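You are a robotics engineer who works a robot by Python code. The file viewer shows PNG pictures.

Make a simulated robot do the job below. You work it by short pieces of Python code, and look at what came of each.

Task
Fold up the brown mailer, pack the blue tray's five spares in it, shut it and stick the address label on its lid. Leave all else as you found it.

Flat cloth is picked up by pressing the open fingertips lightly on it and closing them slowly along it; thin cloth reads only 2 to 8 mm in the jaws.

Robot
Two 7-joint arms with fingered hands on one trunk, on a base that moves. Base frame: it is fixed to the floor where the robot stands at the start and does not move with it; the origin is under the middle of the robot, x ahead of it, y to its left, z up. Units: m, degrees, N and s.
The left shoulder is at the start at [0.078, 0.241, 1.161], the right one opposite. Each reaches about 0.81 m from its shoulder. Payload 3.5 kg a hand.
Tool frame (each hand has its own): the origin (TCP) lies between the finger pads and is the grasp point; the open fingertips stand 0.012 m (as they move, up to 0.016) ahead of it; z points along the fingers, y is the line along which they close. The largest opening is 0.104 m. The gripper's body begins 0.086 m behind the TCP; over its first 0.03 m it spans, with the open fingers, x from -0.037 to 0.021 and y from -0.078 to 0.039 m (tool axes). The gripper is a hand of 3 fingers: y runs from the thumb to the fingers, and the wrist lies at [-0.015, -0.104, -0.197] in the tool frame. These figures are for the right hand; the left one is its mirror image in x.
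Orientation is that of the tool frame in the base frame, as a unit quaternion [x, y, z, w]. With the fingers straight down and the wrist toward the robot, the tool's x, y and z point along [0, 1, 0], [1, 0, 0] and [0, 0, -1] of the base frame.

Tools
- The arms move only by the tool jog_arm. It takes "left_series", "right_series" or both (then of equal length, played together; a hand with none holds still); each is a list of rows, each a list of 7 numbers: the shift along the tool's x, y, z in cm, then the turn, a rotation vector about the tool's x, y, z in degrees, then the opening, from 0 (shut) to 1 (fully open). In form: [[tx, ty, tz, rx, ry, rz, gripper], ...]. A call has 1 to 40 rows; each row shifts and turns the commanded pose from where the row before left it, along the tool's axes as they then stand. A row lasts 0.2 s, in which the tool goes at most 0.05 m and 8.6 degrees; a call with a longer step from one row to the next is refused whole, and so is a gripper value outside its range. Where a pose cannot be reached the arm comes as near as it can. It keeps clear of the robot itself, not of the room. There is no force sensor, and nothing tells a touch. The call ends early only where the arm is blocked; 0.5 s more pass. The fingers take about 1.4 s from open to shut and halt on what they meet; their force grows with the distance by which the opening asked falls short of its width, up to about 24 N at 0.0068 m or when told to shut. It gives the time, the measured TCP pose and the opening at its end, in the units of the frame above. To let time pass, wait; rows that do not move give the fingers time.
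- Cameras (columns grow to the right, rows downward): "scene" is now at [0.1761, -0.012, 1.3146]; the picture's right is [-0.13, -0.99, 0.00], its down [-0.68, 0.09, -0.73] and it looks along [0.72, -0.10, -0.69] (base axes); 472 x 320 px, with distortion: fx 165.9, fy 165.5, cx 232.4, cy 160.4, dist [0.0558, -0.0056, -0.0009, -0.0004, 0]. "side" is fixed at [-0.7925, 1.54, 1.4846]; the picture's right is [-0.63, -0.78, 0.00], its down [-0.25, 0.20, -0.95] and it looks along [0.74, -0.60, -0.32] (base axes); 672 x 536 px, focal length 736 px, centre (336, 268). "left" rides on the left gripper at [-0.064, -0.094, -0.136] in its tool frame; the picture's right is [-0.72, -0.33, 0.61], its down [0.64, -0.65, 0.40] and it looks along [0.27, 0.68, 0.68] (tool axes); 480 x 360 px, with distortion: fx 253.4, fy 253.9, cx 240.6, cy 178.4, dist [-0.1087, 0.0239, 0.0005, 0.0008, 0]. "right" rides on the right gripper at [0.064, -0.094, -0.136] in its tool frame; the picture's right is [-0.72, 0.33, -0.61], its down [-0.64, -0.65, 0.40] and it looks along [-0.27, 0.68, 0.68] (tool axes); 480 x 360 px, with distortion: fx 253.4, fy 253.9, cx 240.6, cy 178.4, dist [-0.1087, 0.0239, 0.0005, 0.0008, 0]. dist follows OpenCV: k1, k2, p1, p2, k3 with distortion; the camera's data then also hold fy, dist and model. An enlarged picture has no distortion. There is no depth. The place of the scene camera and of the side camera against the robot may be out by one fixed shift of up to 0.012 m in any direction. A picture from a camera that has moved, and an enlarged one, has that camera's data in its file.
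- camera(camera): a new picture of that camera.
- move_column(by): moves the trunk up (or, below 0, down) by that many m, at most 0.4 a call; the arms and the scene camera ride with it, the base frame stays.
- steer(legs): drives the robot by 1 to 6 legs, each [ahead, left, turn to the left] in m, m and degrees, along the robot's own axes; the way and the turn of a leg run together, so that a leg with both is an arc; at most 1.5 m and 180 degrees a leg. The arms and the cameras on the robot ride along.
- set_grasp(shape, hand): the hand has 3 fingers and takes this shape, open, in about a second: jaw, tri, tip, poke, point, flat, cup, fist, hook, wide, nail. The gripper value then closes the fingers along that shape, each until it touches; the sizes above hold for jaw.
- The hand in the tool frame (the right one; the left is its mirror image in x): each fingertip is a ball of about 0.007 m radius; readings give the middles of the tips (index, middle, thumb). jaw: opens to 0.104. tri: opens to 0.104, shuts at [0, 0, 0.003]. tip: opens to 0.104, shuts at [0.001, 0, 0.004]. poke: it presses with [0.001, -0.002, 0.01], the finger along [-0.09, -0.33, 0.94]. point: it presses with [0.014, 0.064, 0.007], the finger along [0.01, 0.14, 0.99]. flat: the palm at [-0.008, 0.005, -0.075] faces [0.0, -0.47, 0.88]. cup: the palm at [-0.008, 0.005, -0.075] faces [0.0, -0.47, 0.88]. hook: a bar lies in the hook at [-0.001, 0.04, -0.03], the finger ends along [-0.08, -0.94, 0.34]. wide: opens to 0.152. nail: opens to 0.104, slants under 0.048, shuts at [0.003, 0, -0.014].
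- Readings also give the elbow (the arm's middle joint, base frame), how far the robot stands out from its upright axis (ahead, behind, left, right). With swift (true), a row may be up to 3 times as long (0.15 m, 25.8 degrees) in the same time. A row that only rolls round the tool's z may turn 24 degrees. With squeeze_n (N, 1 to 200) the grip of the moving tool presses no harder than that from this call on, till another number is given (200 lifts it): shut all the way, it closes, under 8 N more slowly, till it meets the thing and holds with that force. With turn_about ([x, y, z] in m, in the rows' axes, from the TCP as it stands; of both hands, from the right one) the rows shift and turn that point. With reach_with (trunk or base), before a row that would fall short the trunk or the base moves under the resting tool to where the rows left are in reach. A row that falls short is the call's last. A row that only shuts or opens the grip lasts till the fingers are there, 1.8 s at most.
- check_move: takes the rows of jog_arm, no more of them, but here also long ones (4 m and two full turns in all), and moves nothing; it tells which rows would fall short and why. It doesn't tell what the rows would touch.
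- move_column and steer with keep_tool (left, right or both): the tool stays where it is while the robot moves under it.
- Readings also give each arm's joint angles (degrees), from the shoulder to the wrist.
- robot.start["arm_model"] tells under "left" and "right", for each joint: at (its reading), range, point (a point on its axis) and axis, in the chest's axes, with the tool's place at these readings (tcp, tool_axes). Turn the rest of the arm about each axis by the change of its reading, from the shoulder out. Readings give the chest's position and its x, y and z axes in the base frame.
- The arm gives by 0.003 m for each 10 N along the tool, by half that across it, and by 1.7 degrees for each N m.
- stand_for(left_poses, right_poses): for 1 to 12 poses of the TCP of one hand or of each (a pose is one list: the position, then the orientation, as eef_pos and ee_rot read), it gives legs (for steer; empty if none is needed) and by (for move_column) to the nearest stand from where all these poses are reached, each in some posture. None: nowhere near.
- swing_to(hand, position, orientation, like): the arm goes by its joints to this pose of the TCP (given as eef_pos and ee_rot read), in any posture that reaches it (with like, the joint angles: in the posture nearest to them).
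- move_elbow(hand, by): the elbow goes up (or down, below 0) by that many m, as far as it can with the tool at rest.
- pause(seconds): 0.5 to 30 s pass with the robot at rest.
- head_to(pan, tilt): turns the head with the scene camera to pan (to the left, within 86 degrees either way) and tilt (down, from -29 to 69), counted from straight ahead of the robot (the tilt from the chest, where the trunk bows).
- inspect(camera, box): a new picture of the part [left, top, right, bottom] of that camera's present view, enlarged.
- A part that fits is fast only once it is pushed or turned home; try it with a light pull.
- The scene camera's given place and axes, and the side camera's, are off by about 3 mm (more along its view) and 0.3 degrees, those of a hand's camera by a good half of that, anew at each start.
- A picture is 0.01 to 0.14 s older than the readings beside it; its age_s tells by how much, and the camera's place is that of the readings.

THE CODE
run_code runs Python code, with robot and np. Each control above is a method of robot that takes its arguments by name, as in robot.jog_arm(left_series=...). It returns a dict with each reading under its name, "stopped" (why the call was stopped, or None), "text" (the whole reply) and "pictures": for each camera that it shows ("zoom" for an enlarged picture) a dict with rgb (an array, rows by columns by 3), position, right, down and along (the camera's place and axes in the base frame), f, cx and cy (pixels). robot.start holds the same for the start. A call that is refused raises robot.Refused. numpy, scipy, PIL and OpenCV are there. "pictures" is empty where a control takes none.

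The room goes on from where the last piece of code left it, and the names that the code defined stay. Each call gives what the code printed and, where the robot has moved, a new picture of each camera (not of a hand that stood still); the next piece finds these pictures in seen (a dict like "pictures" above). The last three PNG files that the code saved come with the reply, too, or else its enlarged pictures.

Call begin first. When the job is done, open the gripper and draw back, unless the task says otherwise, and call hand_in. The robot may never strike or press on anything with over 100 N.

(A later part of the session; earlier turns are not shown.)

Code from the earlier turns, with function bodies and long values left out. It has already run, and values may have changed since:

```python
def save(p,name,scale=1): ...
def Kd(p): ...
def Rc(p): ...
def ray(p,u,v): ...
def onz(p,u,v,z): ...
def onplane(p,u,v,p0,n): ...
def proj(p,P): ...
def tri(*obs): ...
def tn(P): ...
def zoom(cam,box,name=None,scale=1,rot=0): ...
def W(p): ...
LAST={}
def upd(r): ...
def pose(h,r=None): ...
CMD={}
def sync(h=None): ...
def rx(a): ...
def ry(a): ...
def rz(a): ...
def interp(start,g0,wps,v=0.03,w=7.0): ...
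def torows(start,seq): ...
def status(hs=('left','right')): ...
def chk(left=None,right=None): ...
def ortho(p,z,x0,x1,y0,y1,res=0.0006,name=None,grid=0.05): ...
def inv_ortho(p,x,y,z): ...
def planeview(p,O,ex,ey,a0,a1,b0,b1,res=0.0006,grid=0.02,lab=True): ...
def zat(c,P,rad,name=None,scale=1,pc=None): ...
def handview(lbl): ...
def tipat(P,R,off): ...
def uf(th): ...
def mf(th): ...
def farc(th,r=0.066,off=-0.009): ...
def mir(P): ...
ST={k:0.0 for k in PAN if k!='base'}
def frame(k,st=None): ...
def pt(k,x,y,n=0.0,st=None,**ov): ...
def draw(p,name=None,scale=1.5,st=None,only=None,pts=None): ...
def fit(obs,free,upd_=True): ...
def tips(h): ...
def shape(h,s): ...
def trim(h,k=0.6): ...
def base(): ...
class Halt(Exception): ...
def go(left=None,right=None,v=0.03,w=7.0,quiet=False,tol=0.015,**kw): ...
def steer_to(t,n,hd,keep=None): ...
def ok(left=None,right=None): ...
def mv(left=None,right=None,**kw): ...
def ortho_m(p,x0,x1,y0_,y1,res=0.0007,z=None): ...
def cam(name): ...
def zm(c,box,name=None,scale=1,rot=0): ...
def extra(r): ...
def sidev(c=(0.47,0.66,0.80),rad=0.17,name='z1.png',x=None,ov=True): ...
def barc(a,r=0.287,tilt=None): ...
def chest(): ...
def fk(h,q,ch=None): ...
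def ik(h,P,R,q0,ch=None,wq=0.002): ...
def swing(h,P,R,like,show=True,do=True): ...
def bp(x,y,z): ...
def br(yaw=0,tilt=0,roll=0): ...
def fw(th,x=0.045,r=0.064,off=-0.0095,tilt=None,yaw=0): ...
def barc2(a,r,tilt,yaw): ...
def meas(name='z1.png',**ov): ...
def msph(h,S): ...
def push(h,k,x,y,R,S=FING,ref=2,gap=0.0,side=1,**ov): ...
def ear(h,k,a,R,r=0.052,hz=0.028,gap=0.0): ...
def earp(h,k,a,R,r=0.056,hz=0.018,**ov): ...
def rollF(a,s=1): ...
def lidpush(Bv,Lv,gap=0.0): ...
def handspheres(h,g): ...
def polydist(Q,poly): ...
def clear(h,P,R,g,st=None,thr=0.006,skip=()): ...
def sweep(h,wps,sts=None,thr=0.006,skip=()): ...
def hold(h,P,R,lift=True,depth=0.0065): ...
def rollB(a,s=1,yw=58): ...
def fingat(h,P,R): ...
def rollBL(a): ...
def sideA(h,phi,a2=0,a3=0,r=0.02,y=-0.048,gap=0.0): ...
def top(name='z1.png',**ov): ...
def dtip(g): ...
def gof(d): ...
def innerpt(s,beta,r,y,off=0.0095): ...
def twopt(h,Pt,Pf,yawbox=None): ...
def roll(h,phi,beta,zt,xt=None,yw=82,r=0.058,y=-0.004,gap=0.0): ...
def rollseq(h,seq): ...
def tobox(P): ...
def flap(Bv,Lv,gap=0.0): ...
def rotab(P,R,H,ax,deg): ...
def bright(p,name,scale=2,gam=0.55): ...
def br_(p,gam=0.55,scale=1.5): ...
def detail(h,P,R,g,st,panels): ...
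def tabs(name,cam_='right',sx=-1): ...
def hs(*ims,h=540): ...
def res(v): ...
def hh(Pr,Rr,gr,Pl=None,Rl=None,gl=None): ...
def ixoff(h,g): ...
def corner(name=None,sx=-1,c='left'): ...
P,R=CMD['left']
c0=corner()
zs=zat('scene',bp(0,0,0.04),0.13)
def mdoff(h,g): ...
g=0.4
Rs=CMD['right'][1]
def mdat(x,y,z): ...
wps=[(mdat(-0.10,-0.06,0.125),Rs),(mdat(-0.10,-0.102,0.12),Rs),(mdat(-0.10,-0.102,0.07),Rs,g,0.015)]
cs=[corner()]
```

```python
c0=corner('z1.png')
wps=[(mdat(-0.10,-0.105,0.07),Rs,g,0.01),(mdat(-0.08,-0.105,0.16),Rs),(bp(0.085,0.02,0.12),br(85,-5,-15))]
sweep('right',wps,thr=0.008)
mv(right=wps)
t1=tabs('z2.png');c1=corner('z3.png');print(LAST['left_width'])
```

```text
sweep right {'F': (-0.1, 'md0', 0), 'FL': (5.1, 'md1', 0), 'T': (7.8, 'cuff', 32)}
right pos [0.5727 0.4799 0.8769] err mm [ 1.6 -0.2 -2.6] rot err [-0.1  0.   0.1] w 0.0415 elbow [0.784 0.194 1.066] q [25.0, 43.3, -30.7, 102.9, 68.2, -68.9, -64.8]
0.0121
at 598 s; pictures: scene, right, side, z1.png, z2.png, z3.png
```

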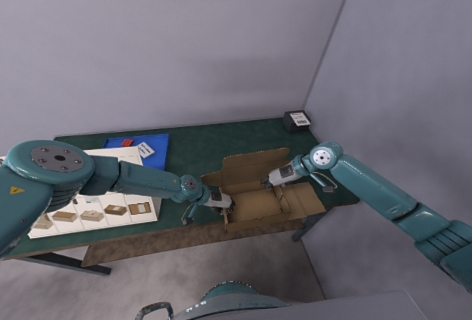

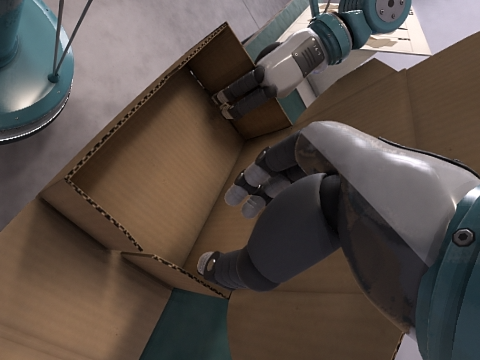

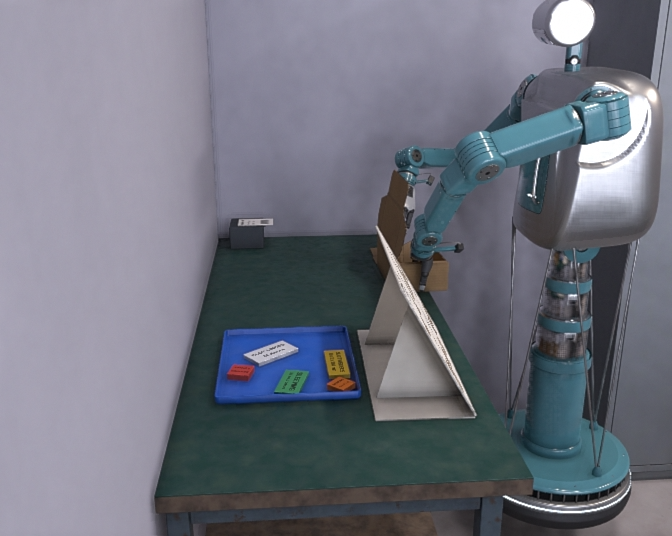

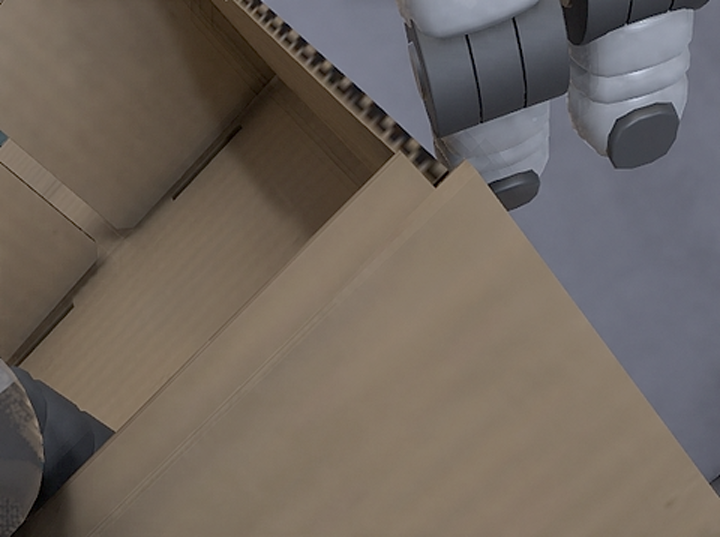

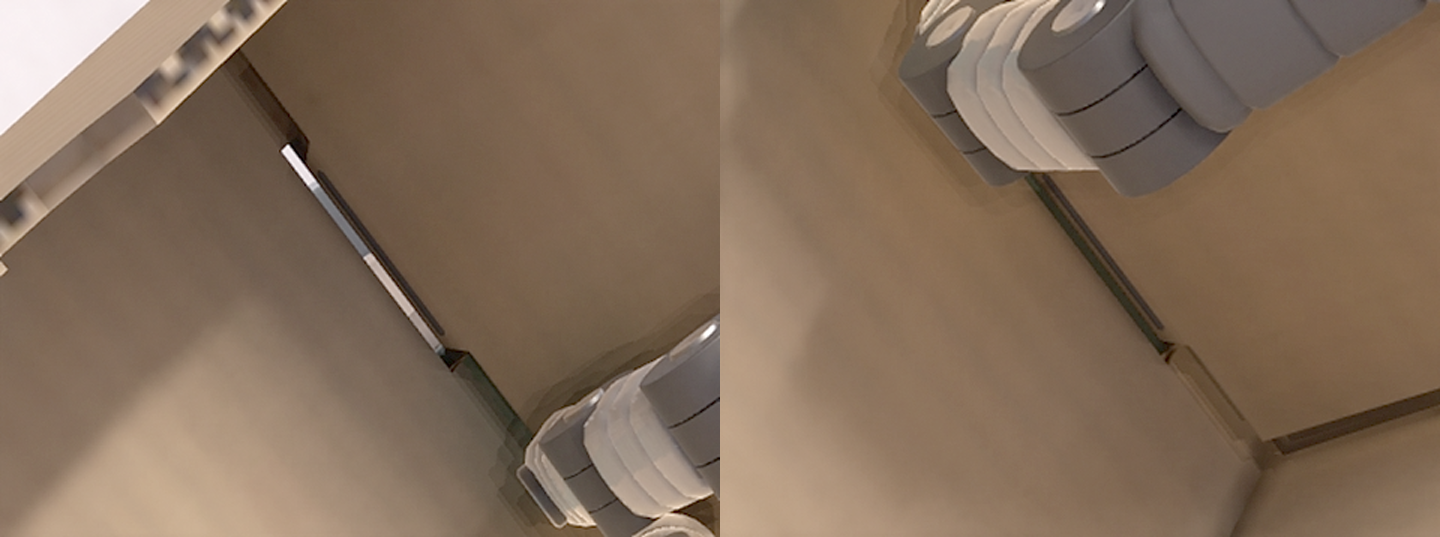

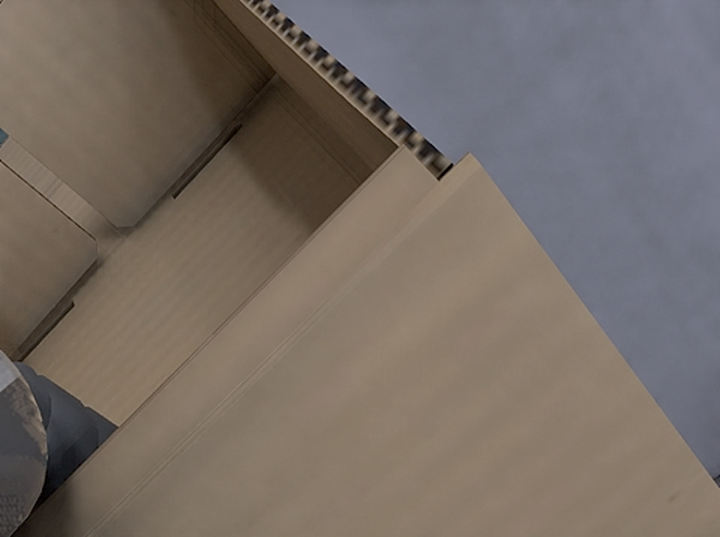

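```python
P,R=CMD['left']
go(left=[(P+[0,0,-0.001],br(-90,-9))],v=0.001,w=1.5,squeeze_n=15)
t1=tabs('z2.png');c1=corner('z3.png');print(LAST['left_width'])
```

```text
left pos [0.3642 0.4481 0.7771] err mm [1.  0.3 2.6] rot err [ 0.2 -0.3 -0.4] w 0.011 elbow [0.144 0.383 1.212] q [88.4, -3.8, -147.0, 73.2, -30.8, 9.4, 122.2]
0.011
at 600 s; pictures: scene, left, side, z2.png, z3.png
```

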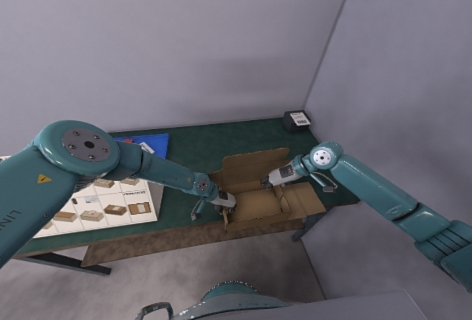

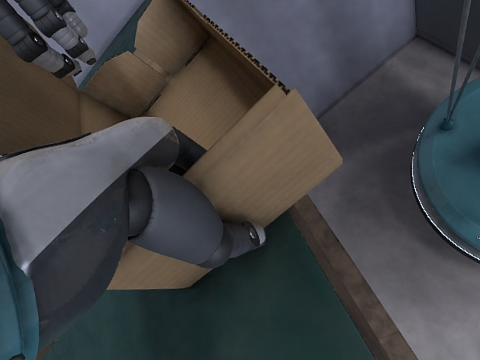

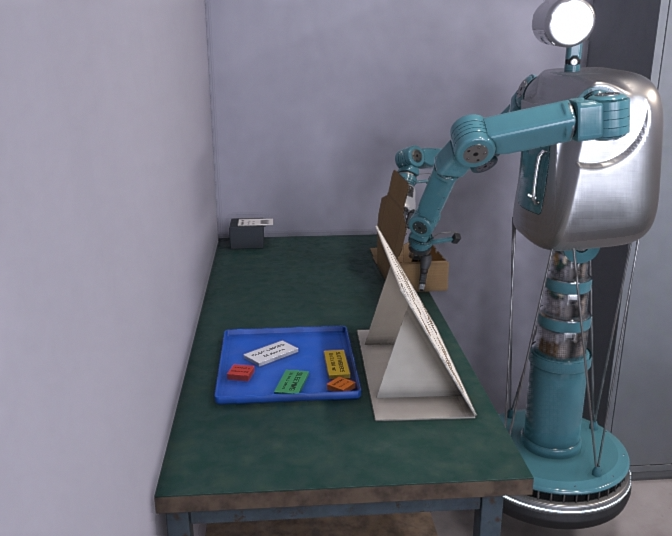

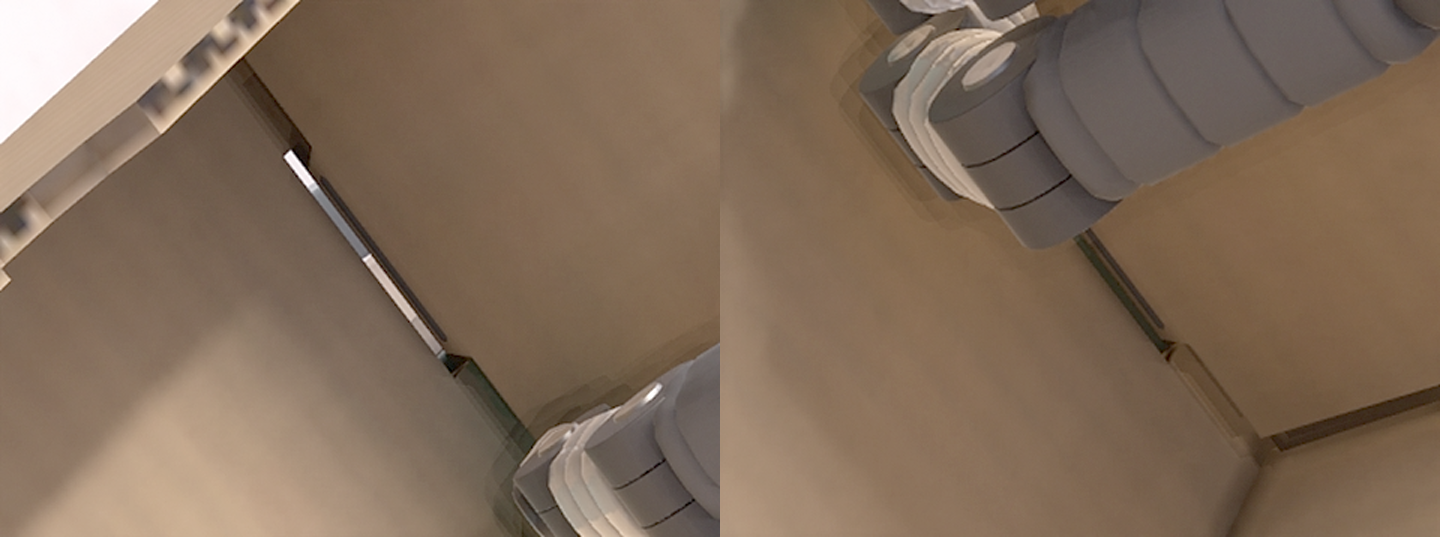

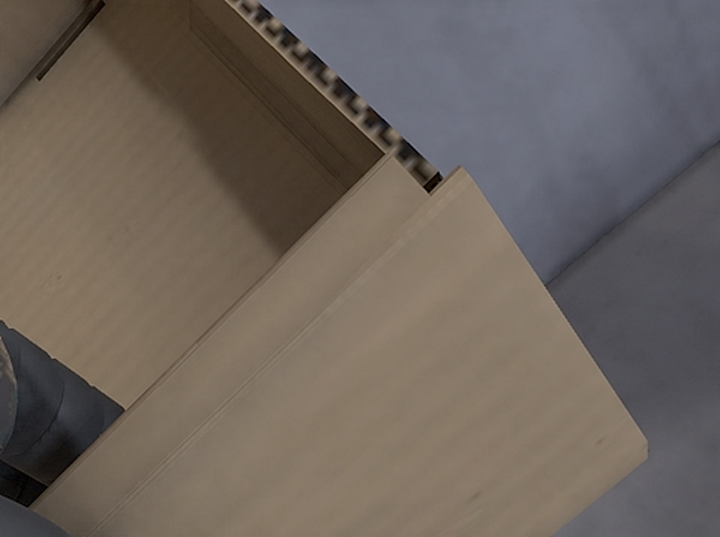

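```python
P,R=CMD['right'];go(right=[(P+[0.03,-0.03,0.03],R)],quiet=True)
P,R=CMD['left']
go(left=[(P+[0,0,0.003],br(-90,0))],v=0.001,w=2,squeeze_n=20)
P,R=CMD['left']
wps=[(P+[0.002,0.043,0],rz(-6)@R)]
mv(left=wps,v=0.004,w=1)
ST.update(F=90,L2=72,L3=108)
d=rz(-6)@(np.array([ST['x'],ST['y'],0])-[P[0],P[1],0]);ST.update(x=P[0]+0.002+d[0],y=P[1]+0.043+d[1],yaw=ST['yaw']-6)
zs=zat('scene',bp(0.05,0,0.04),0.16);draw(zs,'z1.png',2.2)
```

```text
left pos [0.3626 0.4476 0.7783] err mm [-0.6 -0.2  0.8] rot err [-0.1 -0.1 -0.2] w 0.0115 elbow [0.089 0.377 1.181] q [81.6, 7.2, -135.4, 74.3, -34.5, 10.0, 111.8]
left pos [0.3661 0.4898 0.7777] err mm [ 0.8 -1.   0.2] rot err [0.1 0.2 0.2] w 0.0115 elbow [0.106 0.37  1.156] q [75.8, 5.0, -126.0, 56.4, -34.5, 27.3, 100.8]
at 605 s; pictures: scene, right, left, side, z1.png
```

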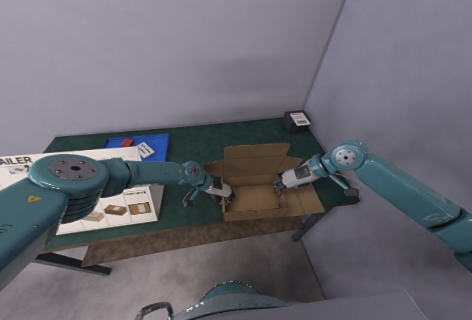

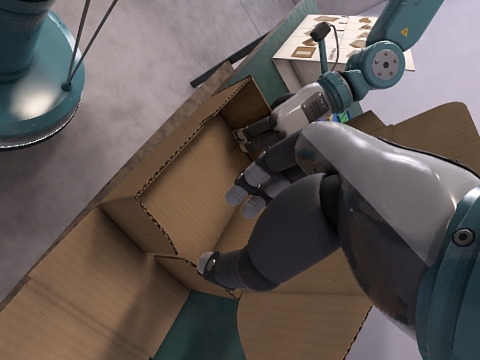

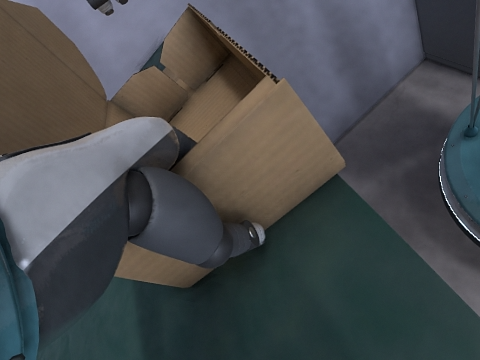

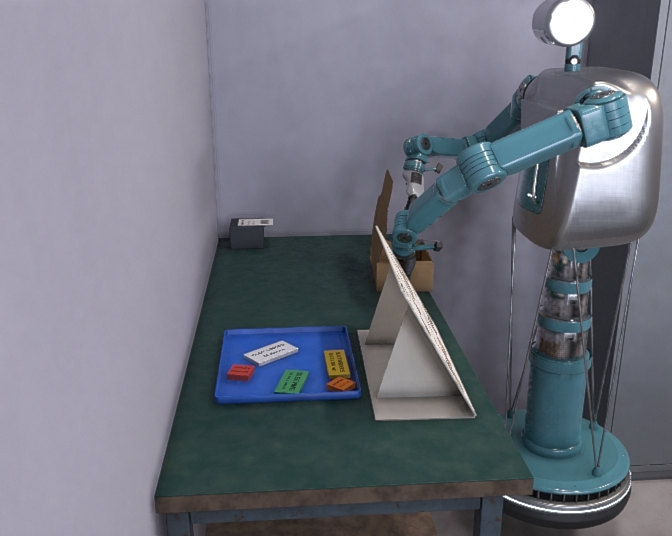

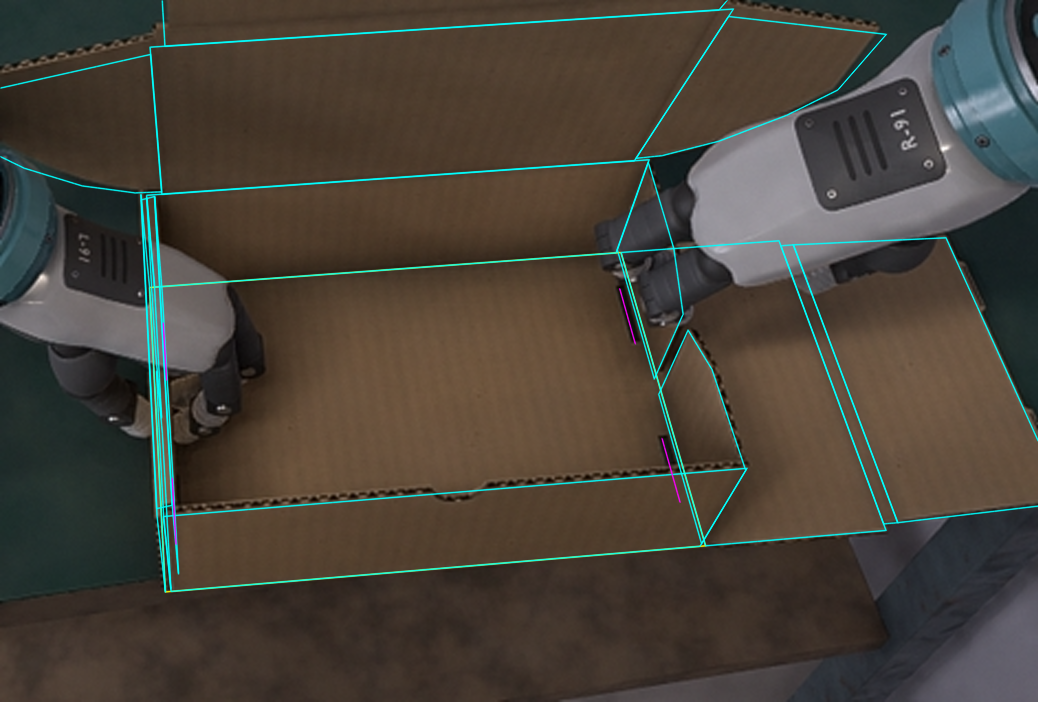

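```python
ST.update(L=10)
P,R=CMD['left'];go(left=[(P+[0,0,-0.001],br(-90,3))],v=0.001,w=2,squeeze_n=8)
g=0.4;Psp=bp(-0.1138,-0.056,0.0865+0.0095);Rs=br(88,22,-22);Ps=Psp-Rs@ixoff('right',g)
print(hh(Ps,Rs,g),clear('right',Ps,Rs,g,thr=0.012))
wps=[(bp(0.06,-0.04,0.14),Rs,g),(Ps+[0.03,0,0.022],Rs,g),(Ps+[0,0,0.005],Rs,g,0.01)]
sweep('right',wps,thr=0.012)
mv(right=wps)
zs=zat('scene',bp(-0.11,-0.04,0.08),0.05);draw(zs,'z1.png',2,only=['L1','L2','F'],pts=[pose('right')[0]+pose('right')[1]@ixoff('right',g)])
zl=zat('left',bp(-0.116,-0.056,0.09),0.035);draw(zl,'z2.png',2,only=['L1','L2','F'],pts=[pose('right')[0]+pose('right')[1]@ixoff('right',g)])
```

```text
left pos [0.3645 0.4897 0.777 ] err mm [-0.8 -1.1  0.5] rot err [ 0.3 -0.1  0.1] w 0.0106 elbow [0.091 0.366 1.146] q [73.3, 7.2, -121.8, 55.9, -33.6, 28.4, 95.7]
(6.2, 'md1', 'palm') {'F': (np.float64(7.9), 'th1'), 'FL': (np.float64(6.9), 'ix0'), 'L1': (np.float64(4.6), 'ix0'), 'L2': (np.float64(0.3), 'ix0'), 'L3': (np.float64(0.3), 'ix0')}
sweep right {'L2': (5.3, 'ix0', 24), 'L3': (5.3, 'ix0', 24), 'F': (10.9, 'th0', 24), 'FL': (11.7, 'ix0', 24), 'L1': (8.9, 'ix0', 24)}
right pos [0.3996 0.4383 0.8539] err mm [-0.3 -0.2 -1.1] rot err [-0.  -0.1 -0.1] w 0.0415 elbow [0.711 0.126 0.994] q [7.5, 26.7, -31.0, 106.5, 64.9, -43.1, -70.3]
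at 609 s; pictures: scene, right, left, side, z1.png, z2.png
```

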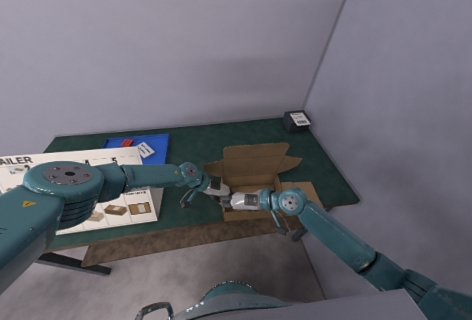

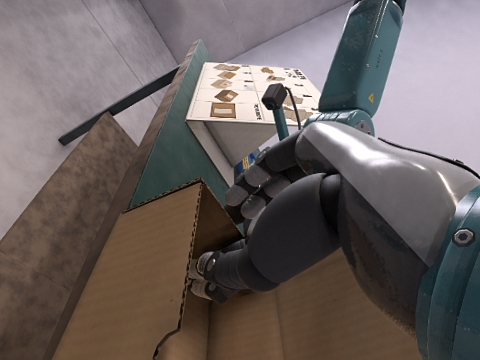

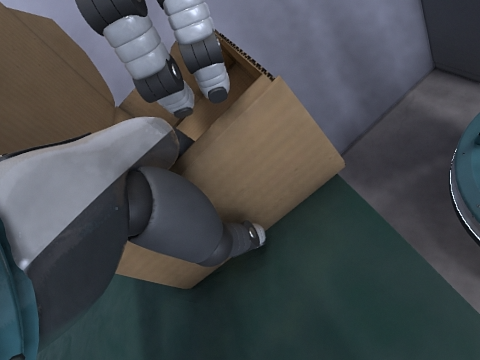

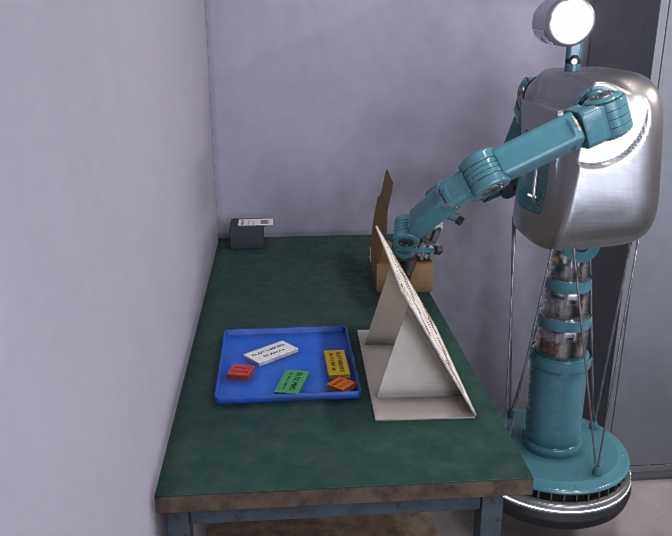

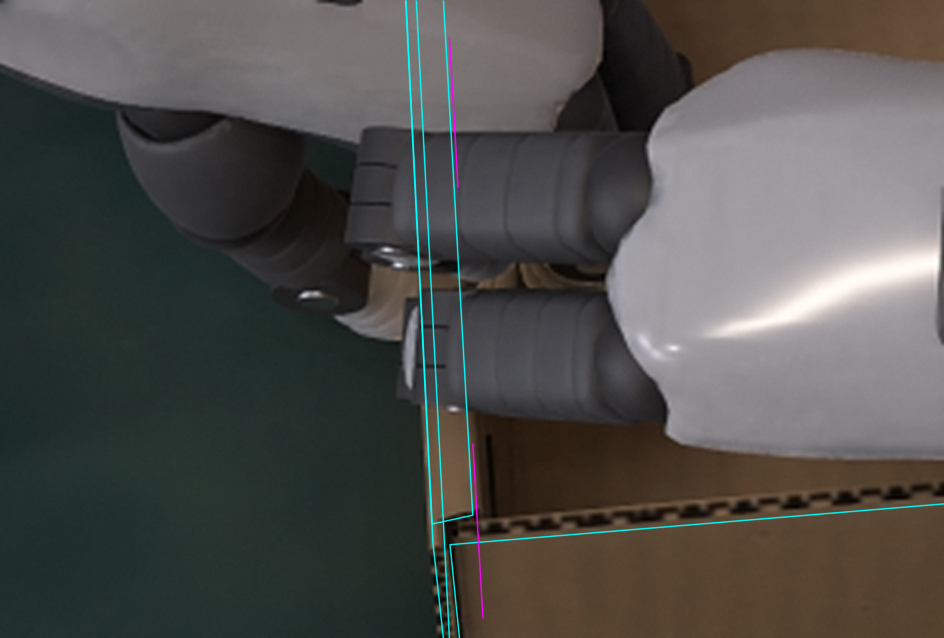

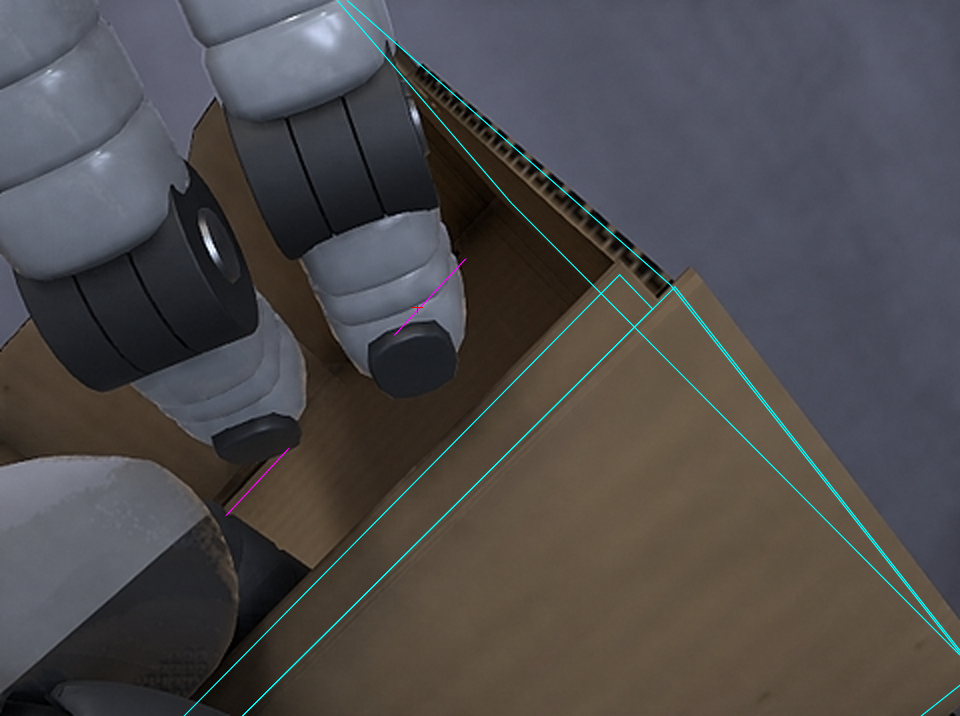

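```python
cs=[corner()]
P,R=CMD['right'];go(right=[(P+[-0.0005,0,-0.006],R)],v=0.003)
for dz in (0.004,0.004,0.004):
    P,R=CMD['right'];go(right=[(P+[0.0006,0,-dz],R)],v=0.0015);cs.append(corner())
    if pose('right')[0][2]-CMD['right'][0][2]>0.007: break
save(np.vstack([hs(*[br_(c,0.7) for c in cs[:2]],h=480),hs(*[br_(c,0.7) for c in cs[-2:]],h=480)]),'z1.png')
print(LAST['left_width']);status(['left'])
```

```text
right pos [0.3972 0.4385 0.8501] err mm [-2.2  0.1  1.1] rot err [ 0.  0. -0.] w 0.0415 elbow [0.71  0.126 0.997] q [7.5, 26.4, -31.3, 105.6, 65.5, -42.5, -71.3]
right pos [0.3992 0.4378 0.8473] err mm [-0.8 -0.6  2.3] rot err [-0.  -0.1  0. ] w 0.0419 elbow [0.709 0.124 0.999] q [7.4, 26.5, -31.4, 105.0, 66.4, -42.1, -72.3]
right pos [0.399  0.4377 0.8463] err mm [-1.6 -0.7  5.3] rot err [ 0.1  0.5 -0.1] w 0.0418 elbow [0.706 0.127 0.994] q [7.3, 26.6, -31.4, 104.4, 67.7, -41.4, -73.6]
right pos [0.3993 0.438  0.8443] err mm [-1.9 -0.4  7.3] rot err [ 0.3  1.1 -0.1] w 0.0426 elbow [0.707 0.124 0.996] q [7.2, 26.5, -31.5, 103.9, 68.5, -40.9, -74.7]
0.0088
left pos [0.3645 0.4896 0.7773] err mm [-0.8 -1.2  0.8] rot err [ 0.3 -0.1  0.2] w 0.0088 elbow [0.091 0.366 1.146] q [73.3, 7.2, -121.8, 55.8, -33.7, 28.4, 95.7]
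at 613 s; pictures: scene, right, side, z1.png
```

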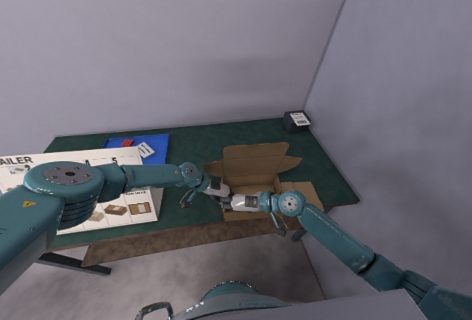

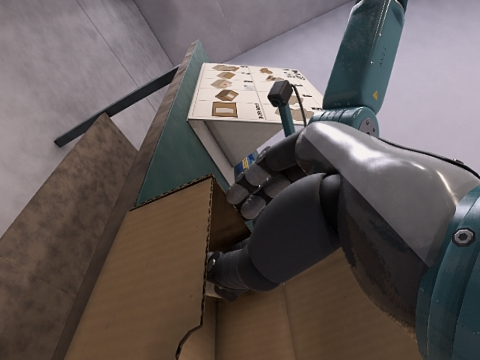

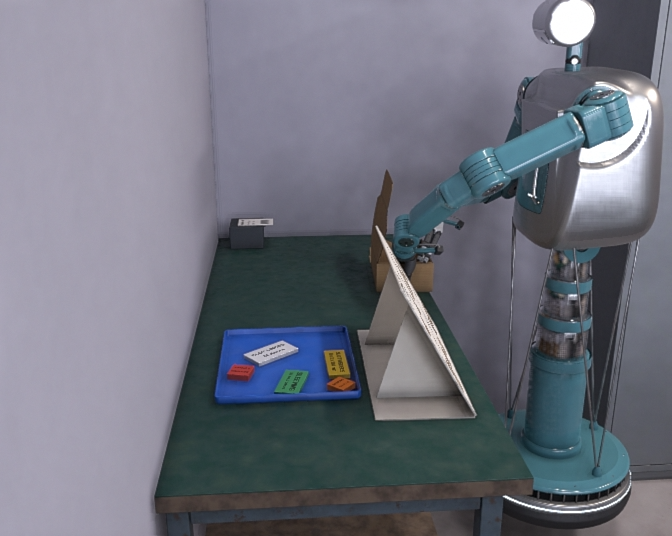

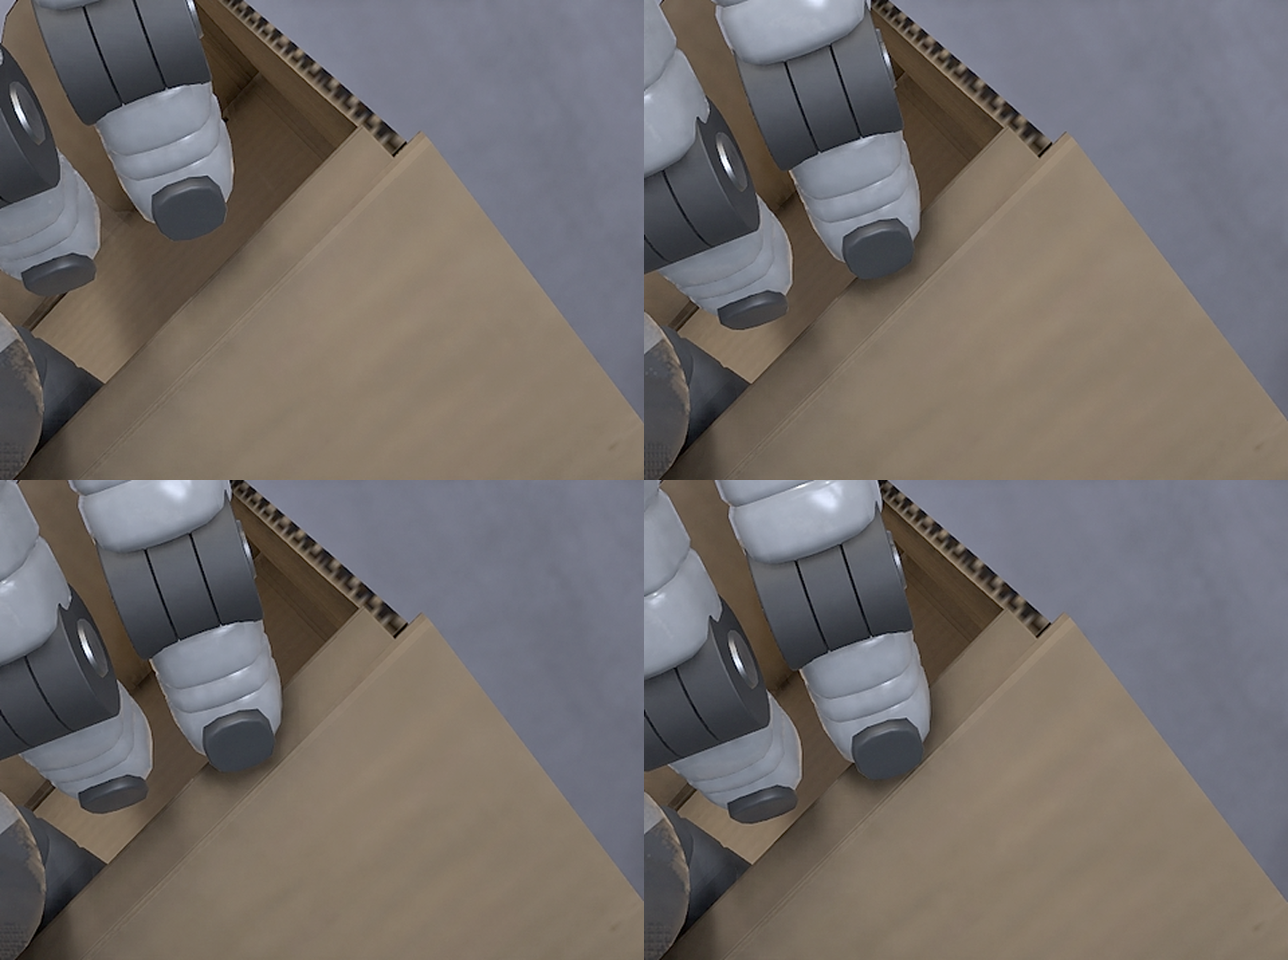

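```python
P,R=CMD['right']
wps=[(P+[0,0,0.03],R,None,0.005),(bp(0.05,-0.03,0.14),R),(bp(0.09,-0.005,0.125),br(85,-5,-17))]
sweep('right',wps,thr=0.008)
mv(right=wps)
t1=tabs('z1.png')
P,R=CMD['left'];go(left=[(P+[0.004,0,0.001],R,0.45)],squeeze_n=20)
t2=tabs('z2.png')
zs=zat('scene',bp(0,0,0.04),0.13);draw(zs,'z3.png',2.2,only=['base','L1','L2','F','B','FR'])
```

```text
sweep right {'F': (6.3, 'th1', 0), 'FL': (4.7, 'ix0', 0), 'L1': (3.1, 'ix0', 0), 'L2': (-2.2, 'ix0', 0), 'L3': (-2.2, 'ix0', 0)}
right pos [0.5781 0.476  0.8848] err mm [-0.8  0.   0.3] rot err [-0.2  0.1 -0.1] w 0.0406 elbow [0.793 0.178 1.073] q [21.9, 46.0, -29.5, 108.2, 64.0, -65.4, -56.8]
left pos [0.3709 0.491  0.778 ] err mm [1.6 0.2 0.5] rot err [ 0.1 -0.1  0.2] w 0.0114 elbow [0.098 0.366 1.147] q [73.3, 6.4, -121.9, 55.3, -33.6, 28.4, 96.1]
at 618 s; pictures: scene, right, left, side, z1.png, z2.png, z3.png
```

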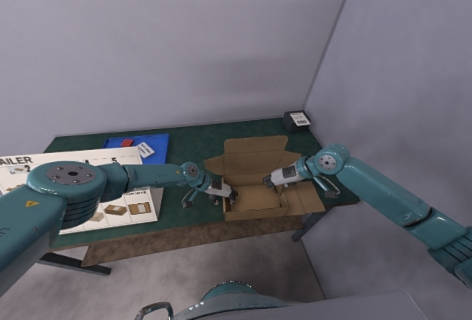

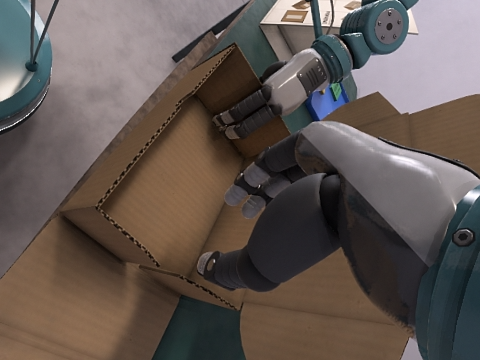

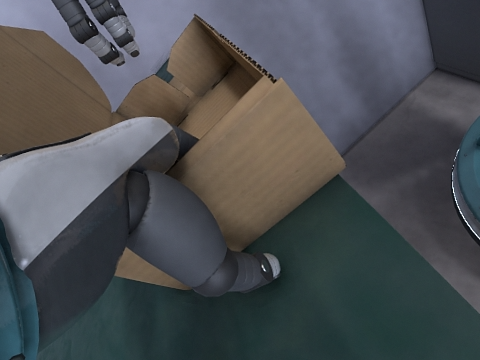

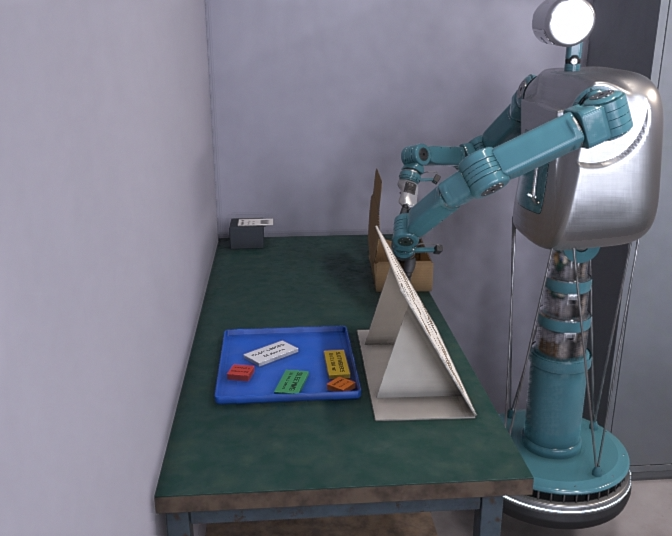

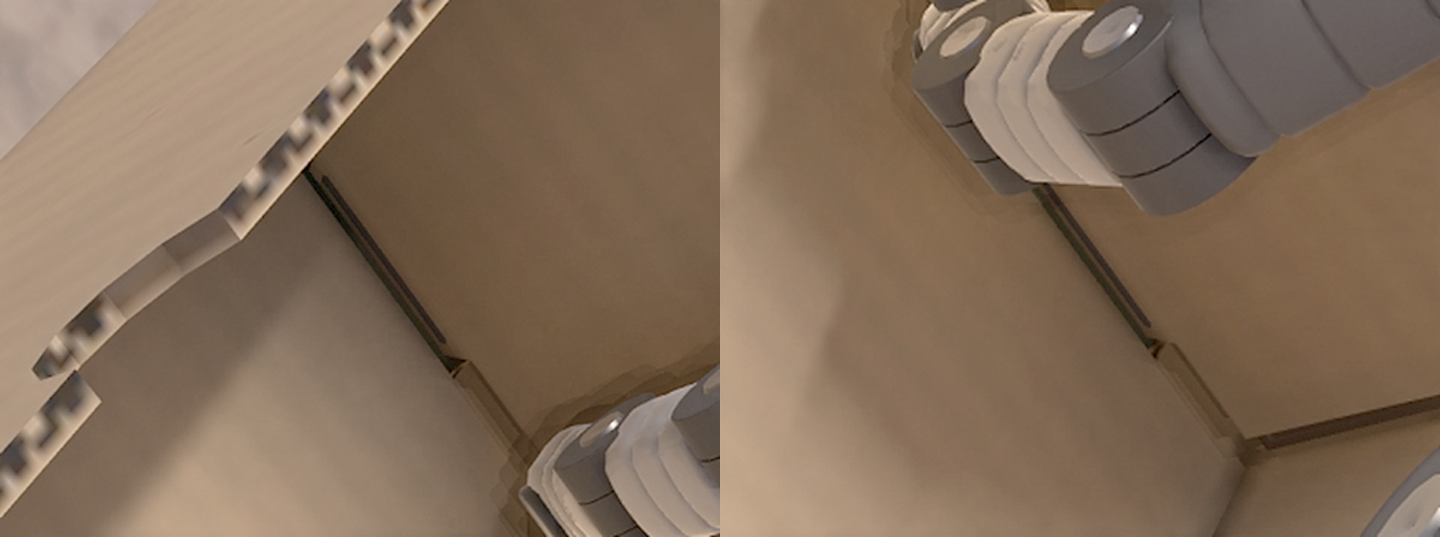

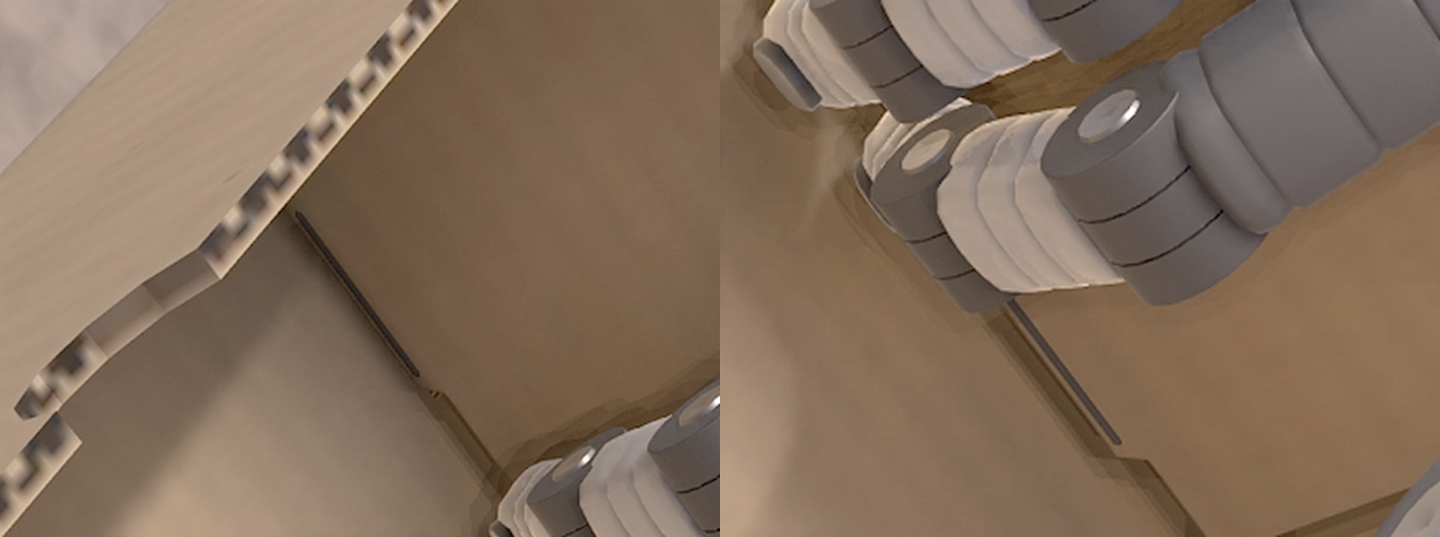

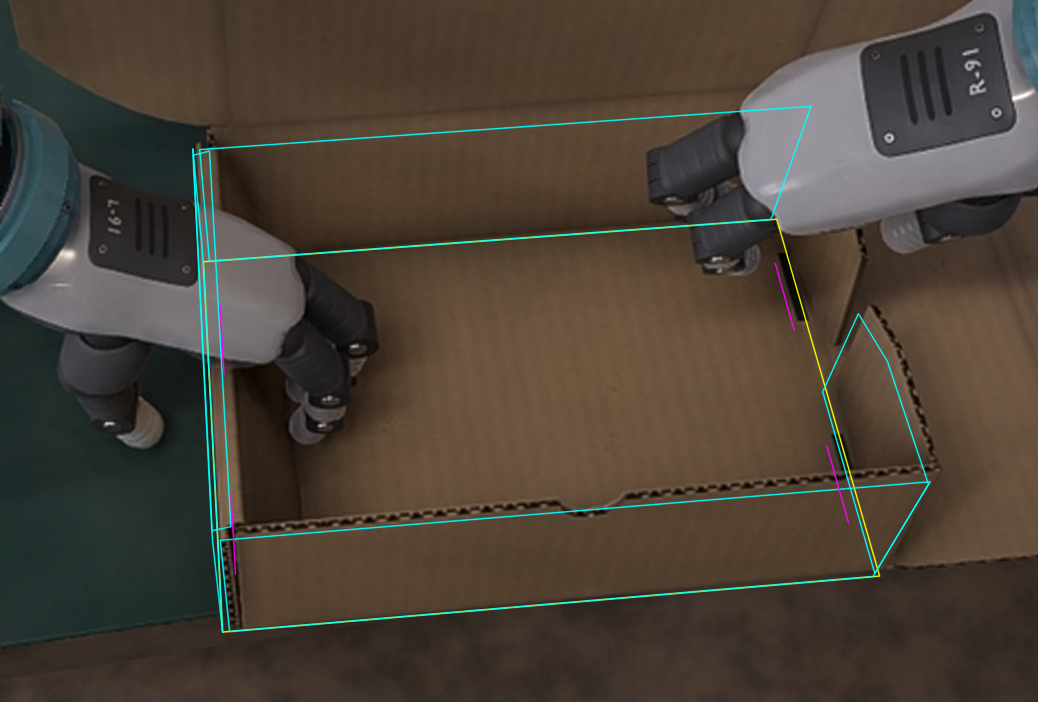

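```python
ST.update(x=ST['x']+0.0035,y=ST['y']+0.003,B=86,L2=80,L3=85)
a=zat('right',bp(-0.116,-0.073,0.082),0.02);b=zat('right',bp(-0.116,0.073,0.082),0.02);c=zat('scene',bp(-0.116,-0.073,0.082),0.02)
save(hs(br_(a,0.7),br_(b,0.7)),'z1.png');save(br_(c,0.7,2),'z2.png')
c=zat('left',bp(-0.116,-0.073,0.082),0.018);save(br_(c,0.7,2),'z3.png')
```

```text
at 618 s; pictures: z1.png, z2.png, z3.png
```

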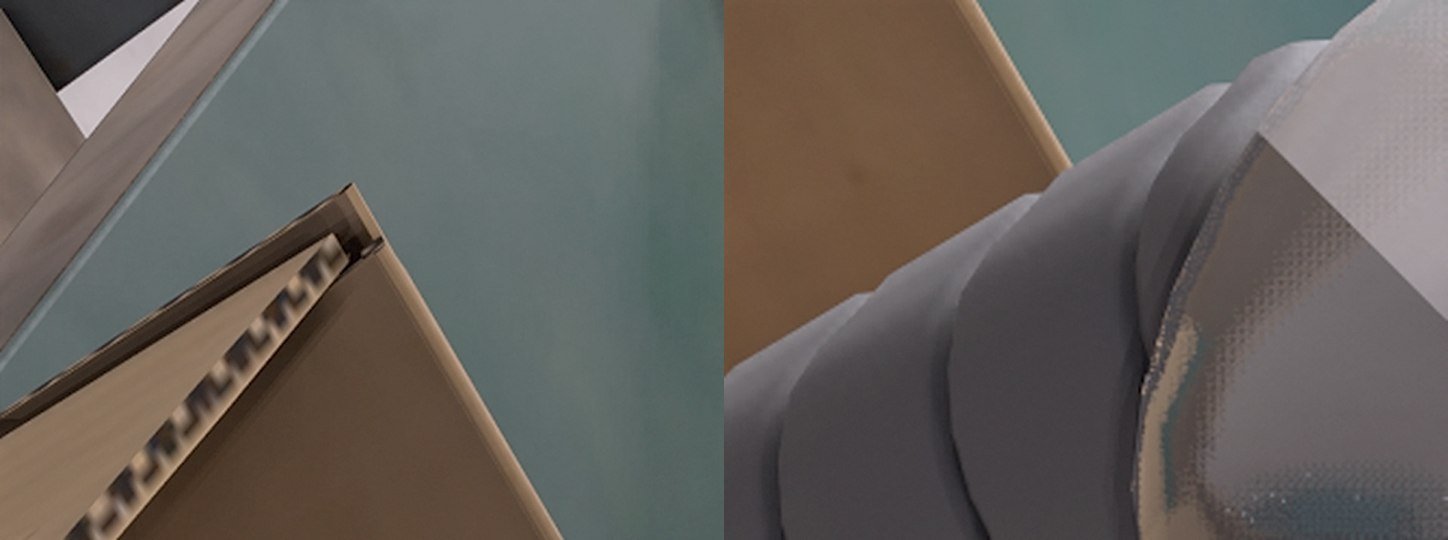

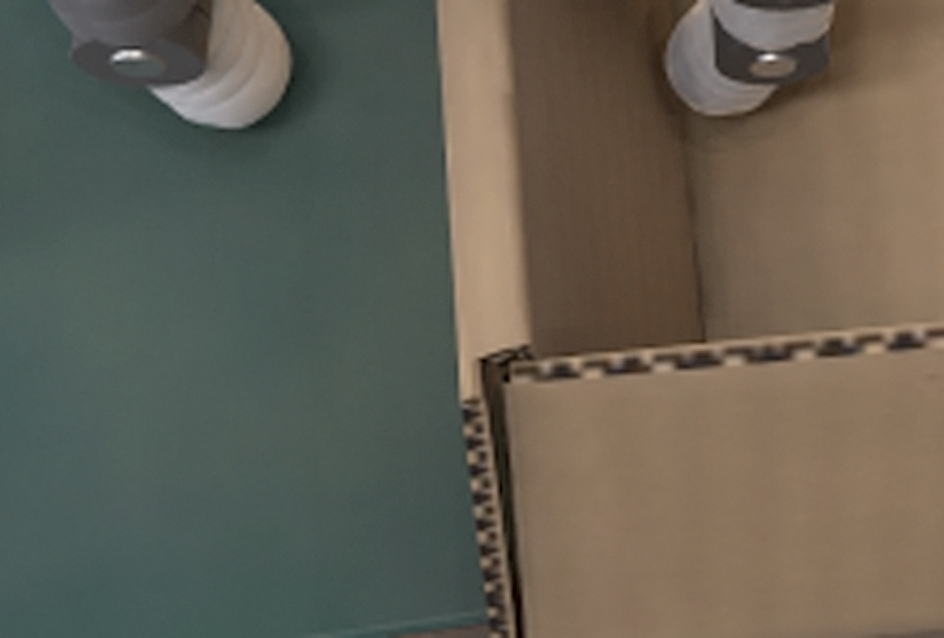

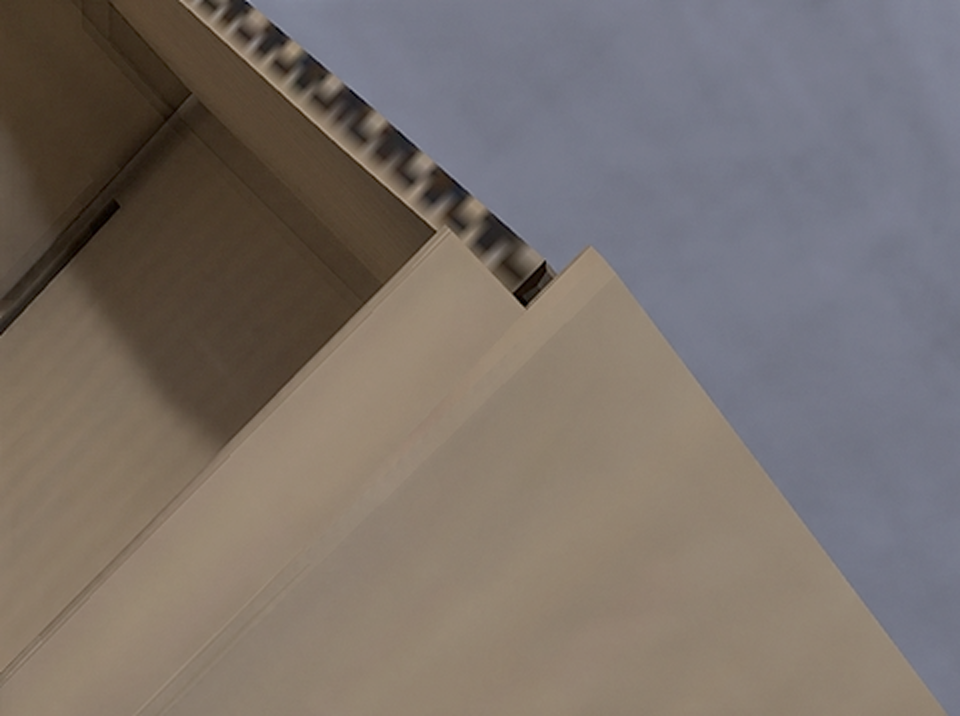

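```python
cl=c;cs_=zat('scene',bp(-0.116,-0.073,0.082),0.02)
P0=bp(-0.119,-0.073,0.084)
def jac(p,P):
    Rb=rz(ST['yaw']);return np.stack([(proj(p,P+Rb[:,i]*0.001)[0]-proj(p,P)[0]) for i in range(3)],1)
Jl=jac(cl,P0)*2;Js=jac(cs_,P0)*2;Jr=jac(a,P0)*1.5
print(np.round(Jl,1),np.round(Js,1),np.round(Jr,1),sep='\n')
dl=np.array([447-527,232-308]);ds=np.array([528-483,346-359])
print('left only',np.linalg.solve(Jl[:,[0,2]],dl),'scene only',np.linalg.solve(Js[:,[0,2]],ds))
print(np.linalg.lstsq(np.vstack([Jl,Js]),np.r_[dl,ds],rcond=None)[0])
print(tobox(a['position']),tobox(cs_['position']),tobox(cl['position']))
```

```text
[[ -7.1 -14.5 -11. ]
 [ -7.3  14.3 -12.9]]
[[ 9.2 -0.5 -0.4]
 [-0.8 -8.8 -3.8]]
[[-4.3  6.7  9.4]
 [ 5.1 11.6 -5.9]]
left only [16.3821 -3.3751] scene only [4.9886 2.4486]
[5.1592 0.2666 3.3222]
[ 0.1621 -0.115   0.2443] [-0.1093 -0.3176  0.6549] [-0.2233 -0.0693  0.1478]
at 618 s; pictures: 813_zoom.png
```

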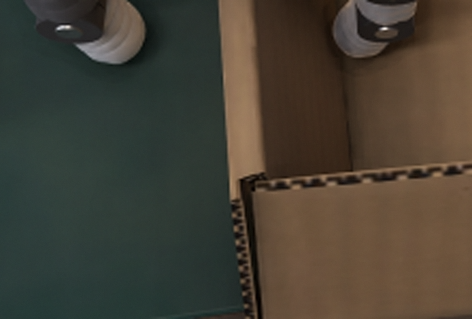

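```python
Rl=br(-90,5)
go(left=[(bp(-0.1195,0.004,0.021),Rl,0.45)],v=0.004,w=2)
go(left=[(bp(-0.1195,0.004,0.021),Rl,0.0)],squeeze_n=10)
t1=tabs('z1.png')
go(left=[(bp(-0.1195,0.004,0.021),Rl,0.0),(None,)],squeeze_n=3)
upd(robot.pause(seconds=0.6));print(LAST['left_width'])
t2=tabs('z2.png')
zs=zat('scene',bp(0,0,0.04),0.13);draw(zs,'z3.png',2.2,only=['base','L1','L2','F','B','FR'])
ST.update(L2=76,L3=104)
for g,tl,rl,yy in [(0.55,8,-28,-0.058),(0.55,12,-25,-0.058),(0.7,8,-28,-0.058)]:
    Rs=br(90,tl,rl);Ps=bp(-0.1105,yy,0.094)-Rs@ixoff('right',g)
    q,e=ik('right',Ps,Rs,LAST['right_joint angles'])
    print(hh(Ps,Rs,g),{k:(float(v[0]),v[1]) for k,v in clear('right',Ps,Rs,g,thr=0.012).items()},np.round(q),round(e,3))
```

```text
left pos [0.3734 0.5006 0.78  ] err mm [-0.3  0.9 -0.5] rot err [-0.1 -0.2  0.1] w 0.0472 elbow [0.101 0.362 1.139] q [71.3, 6.0, -118.3, 51.0, -32.4, 31.9, 92.4]
left pos [0.3734 0.5005 0.7799] err mm [-0.4  0.9 -0.6] rot err [-0.1 -0.2  0.1] w 0.0164 elbow [0.1   0.361 1.141] q [71.2, 6.1, -118.3, 51.1, -32.4, 31.8, 92.4]
left pos [0.3735 0.5005 0.7799] err mm [-0.3  0.8 -0.6] rot err [-0.1 -0.2  0.1] w 0.0128 elbow [0.1   0.362 1.139] q [71.2, 6.0, -118.3, 51.1, -32.4, 31.8, 92.4]
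0.0129
(18.6, 'md0', 'palm') {'F': (12.0, 'ix0'), 'FL': (6.8, 'ix0'), 'L1': (5.5, 'ix0'), 'L2': (0.3, 'ix0'), 'L3': (0.3, 'ix0')} [ 10.  29. -37. 113.  43. -49. -57.] 0.001
(18.5, 'md0', 'palm') {'F': (10.8, 'th0'), 'FL': (6.7, 'ix0'), 'L1': (5.4, 'ix0'), 'L2': (0.2, 'ix0'), 'L3': (0.2, 'ix0')} [ 11.  30. -36. 110.  52. -46. -60.] 0.001
(18.6, 'md0', 'palm') {'F': (11.7, 'th0'), 'FL': (6.7, 'ix0'), 'L1': (5.4, 'ix0'), 'L2': (0.2, 'ix0'), 'L3': (0.2, 'ix0')} [ 10.  30. -36. 113.  45. -48. -58.] 0.001
at 623 s; pictures: scene, left, side, z1.png, z2.png, z3.png
```

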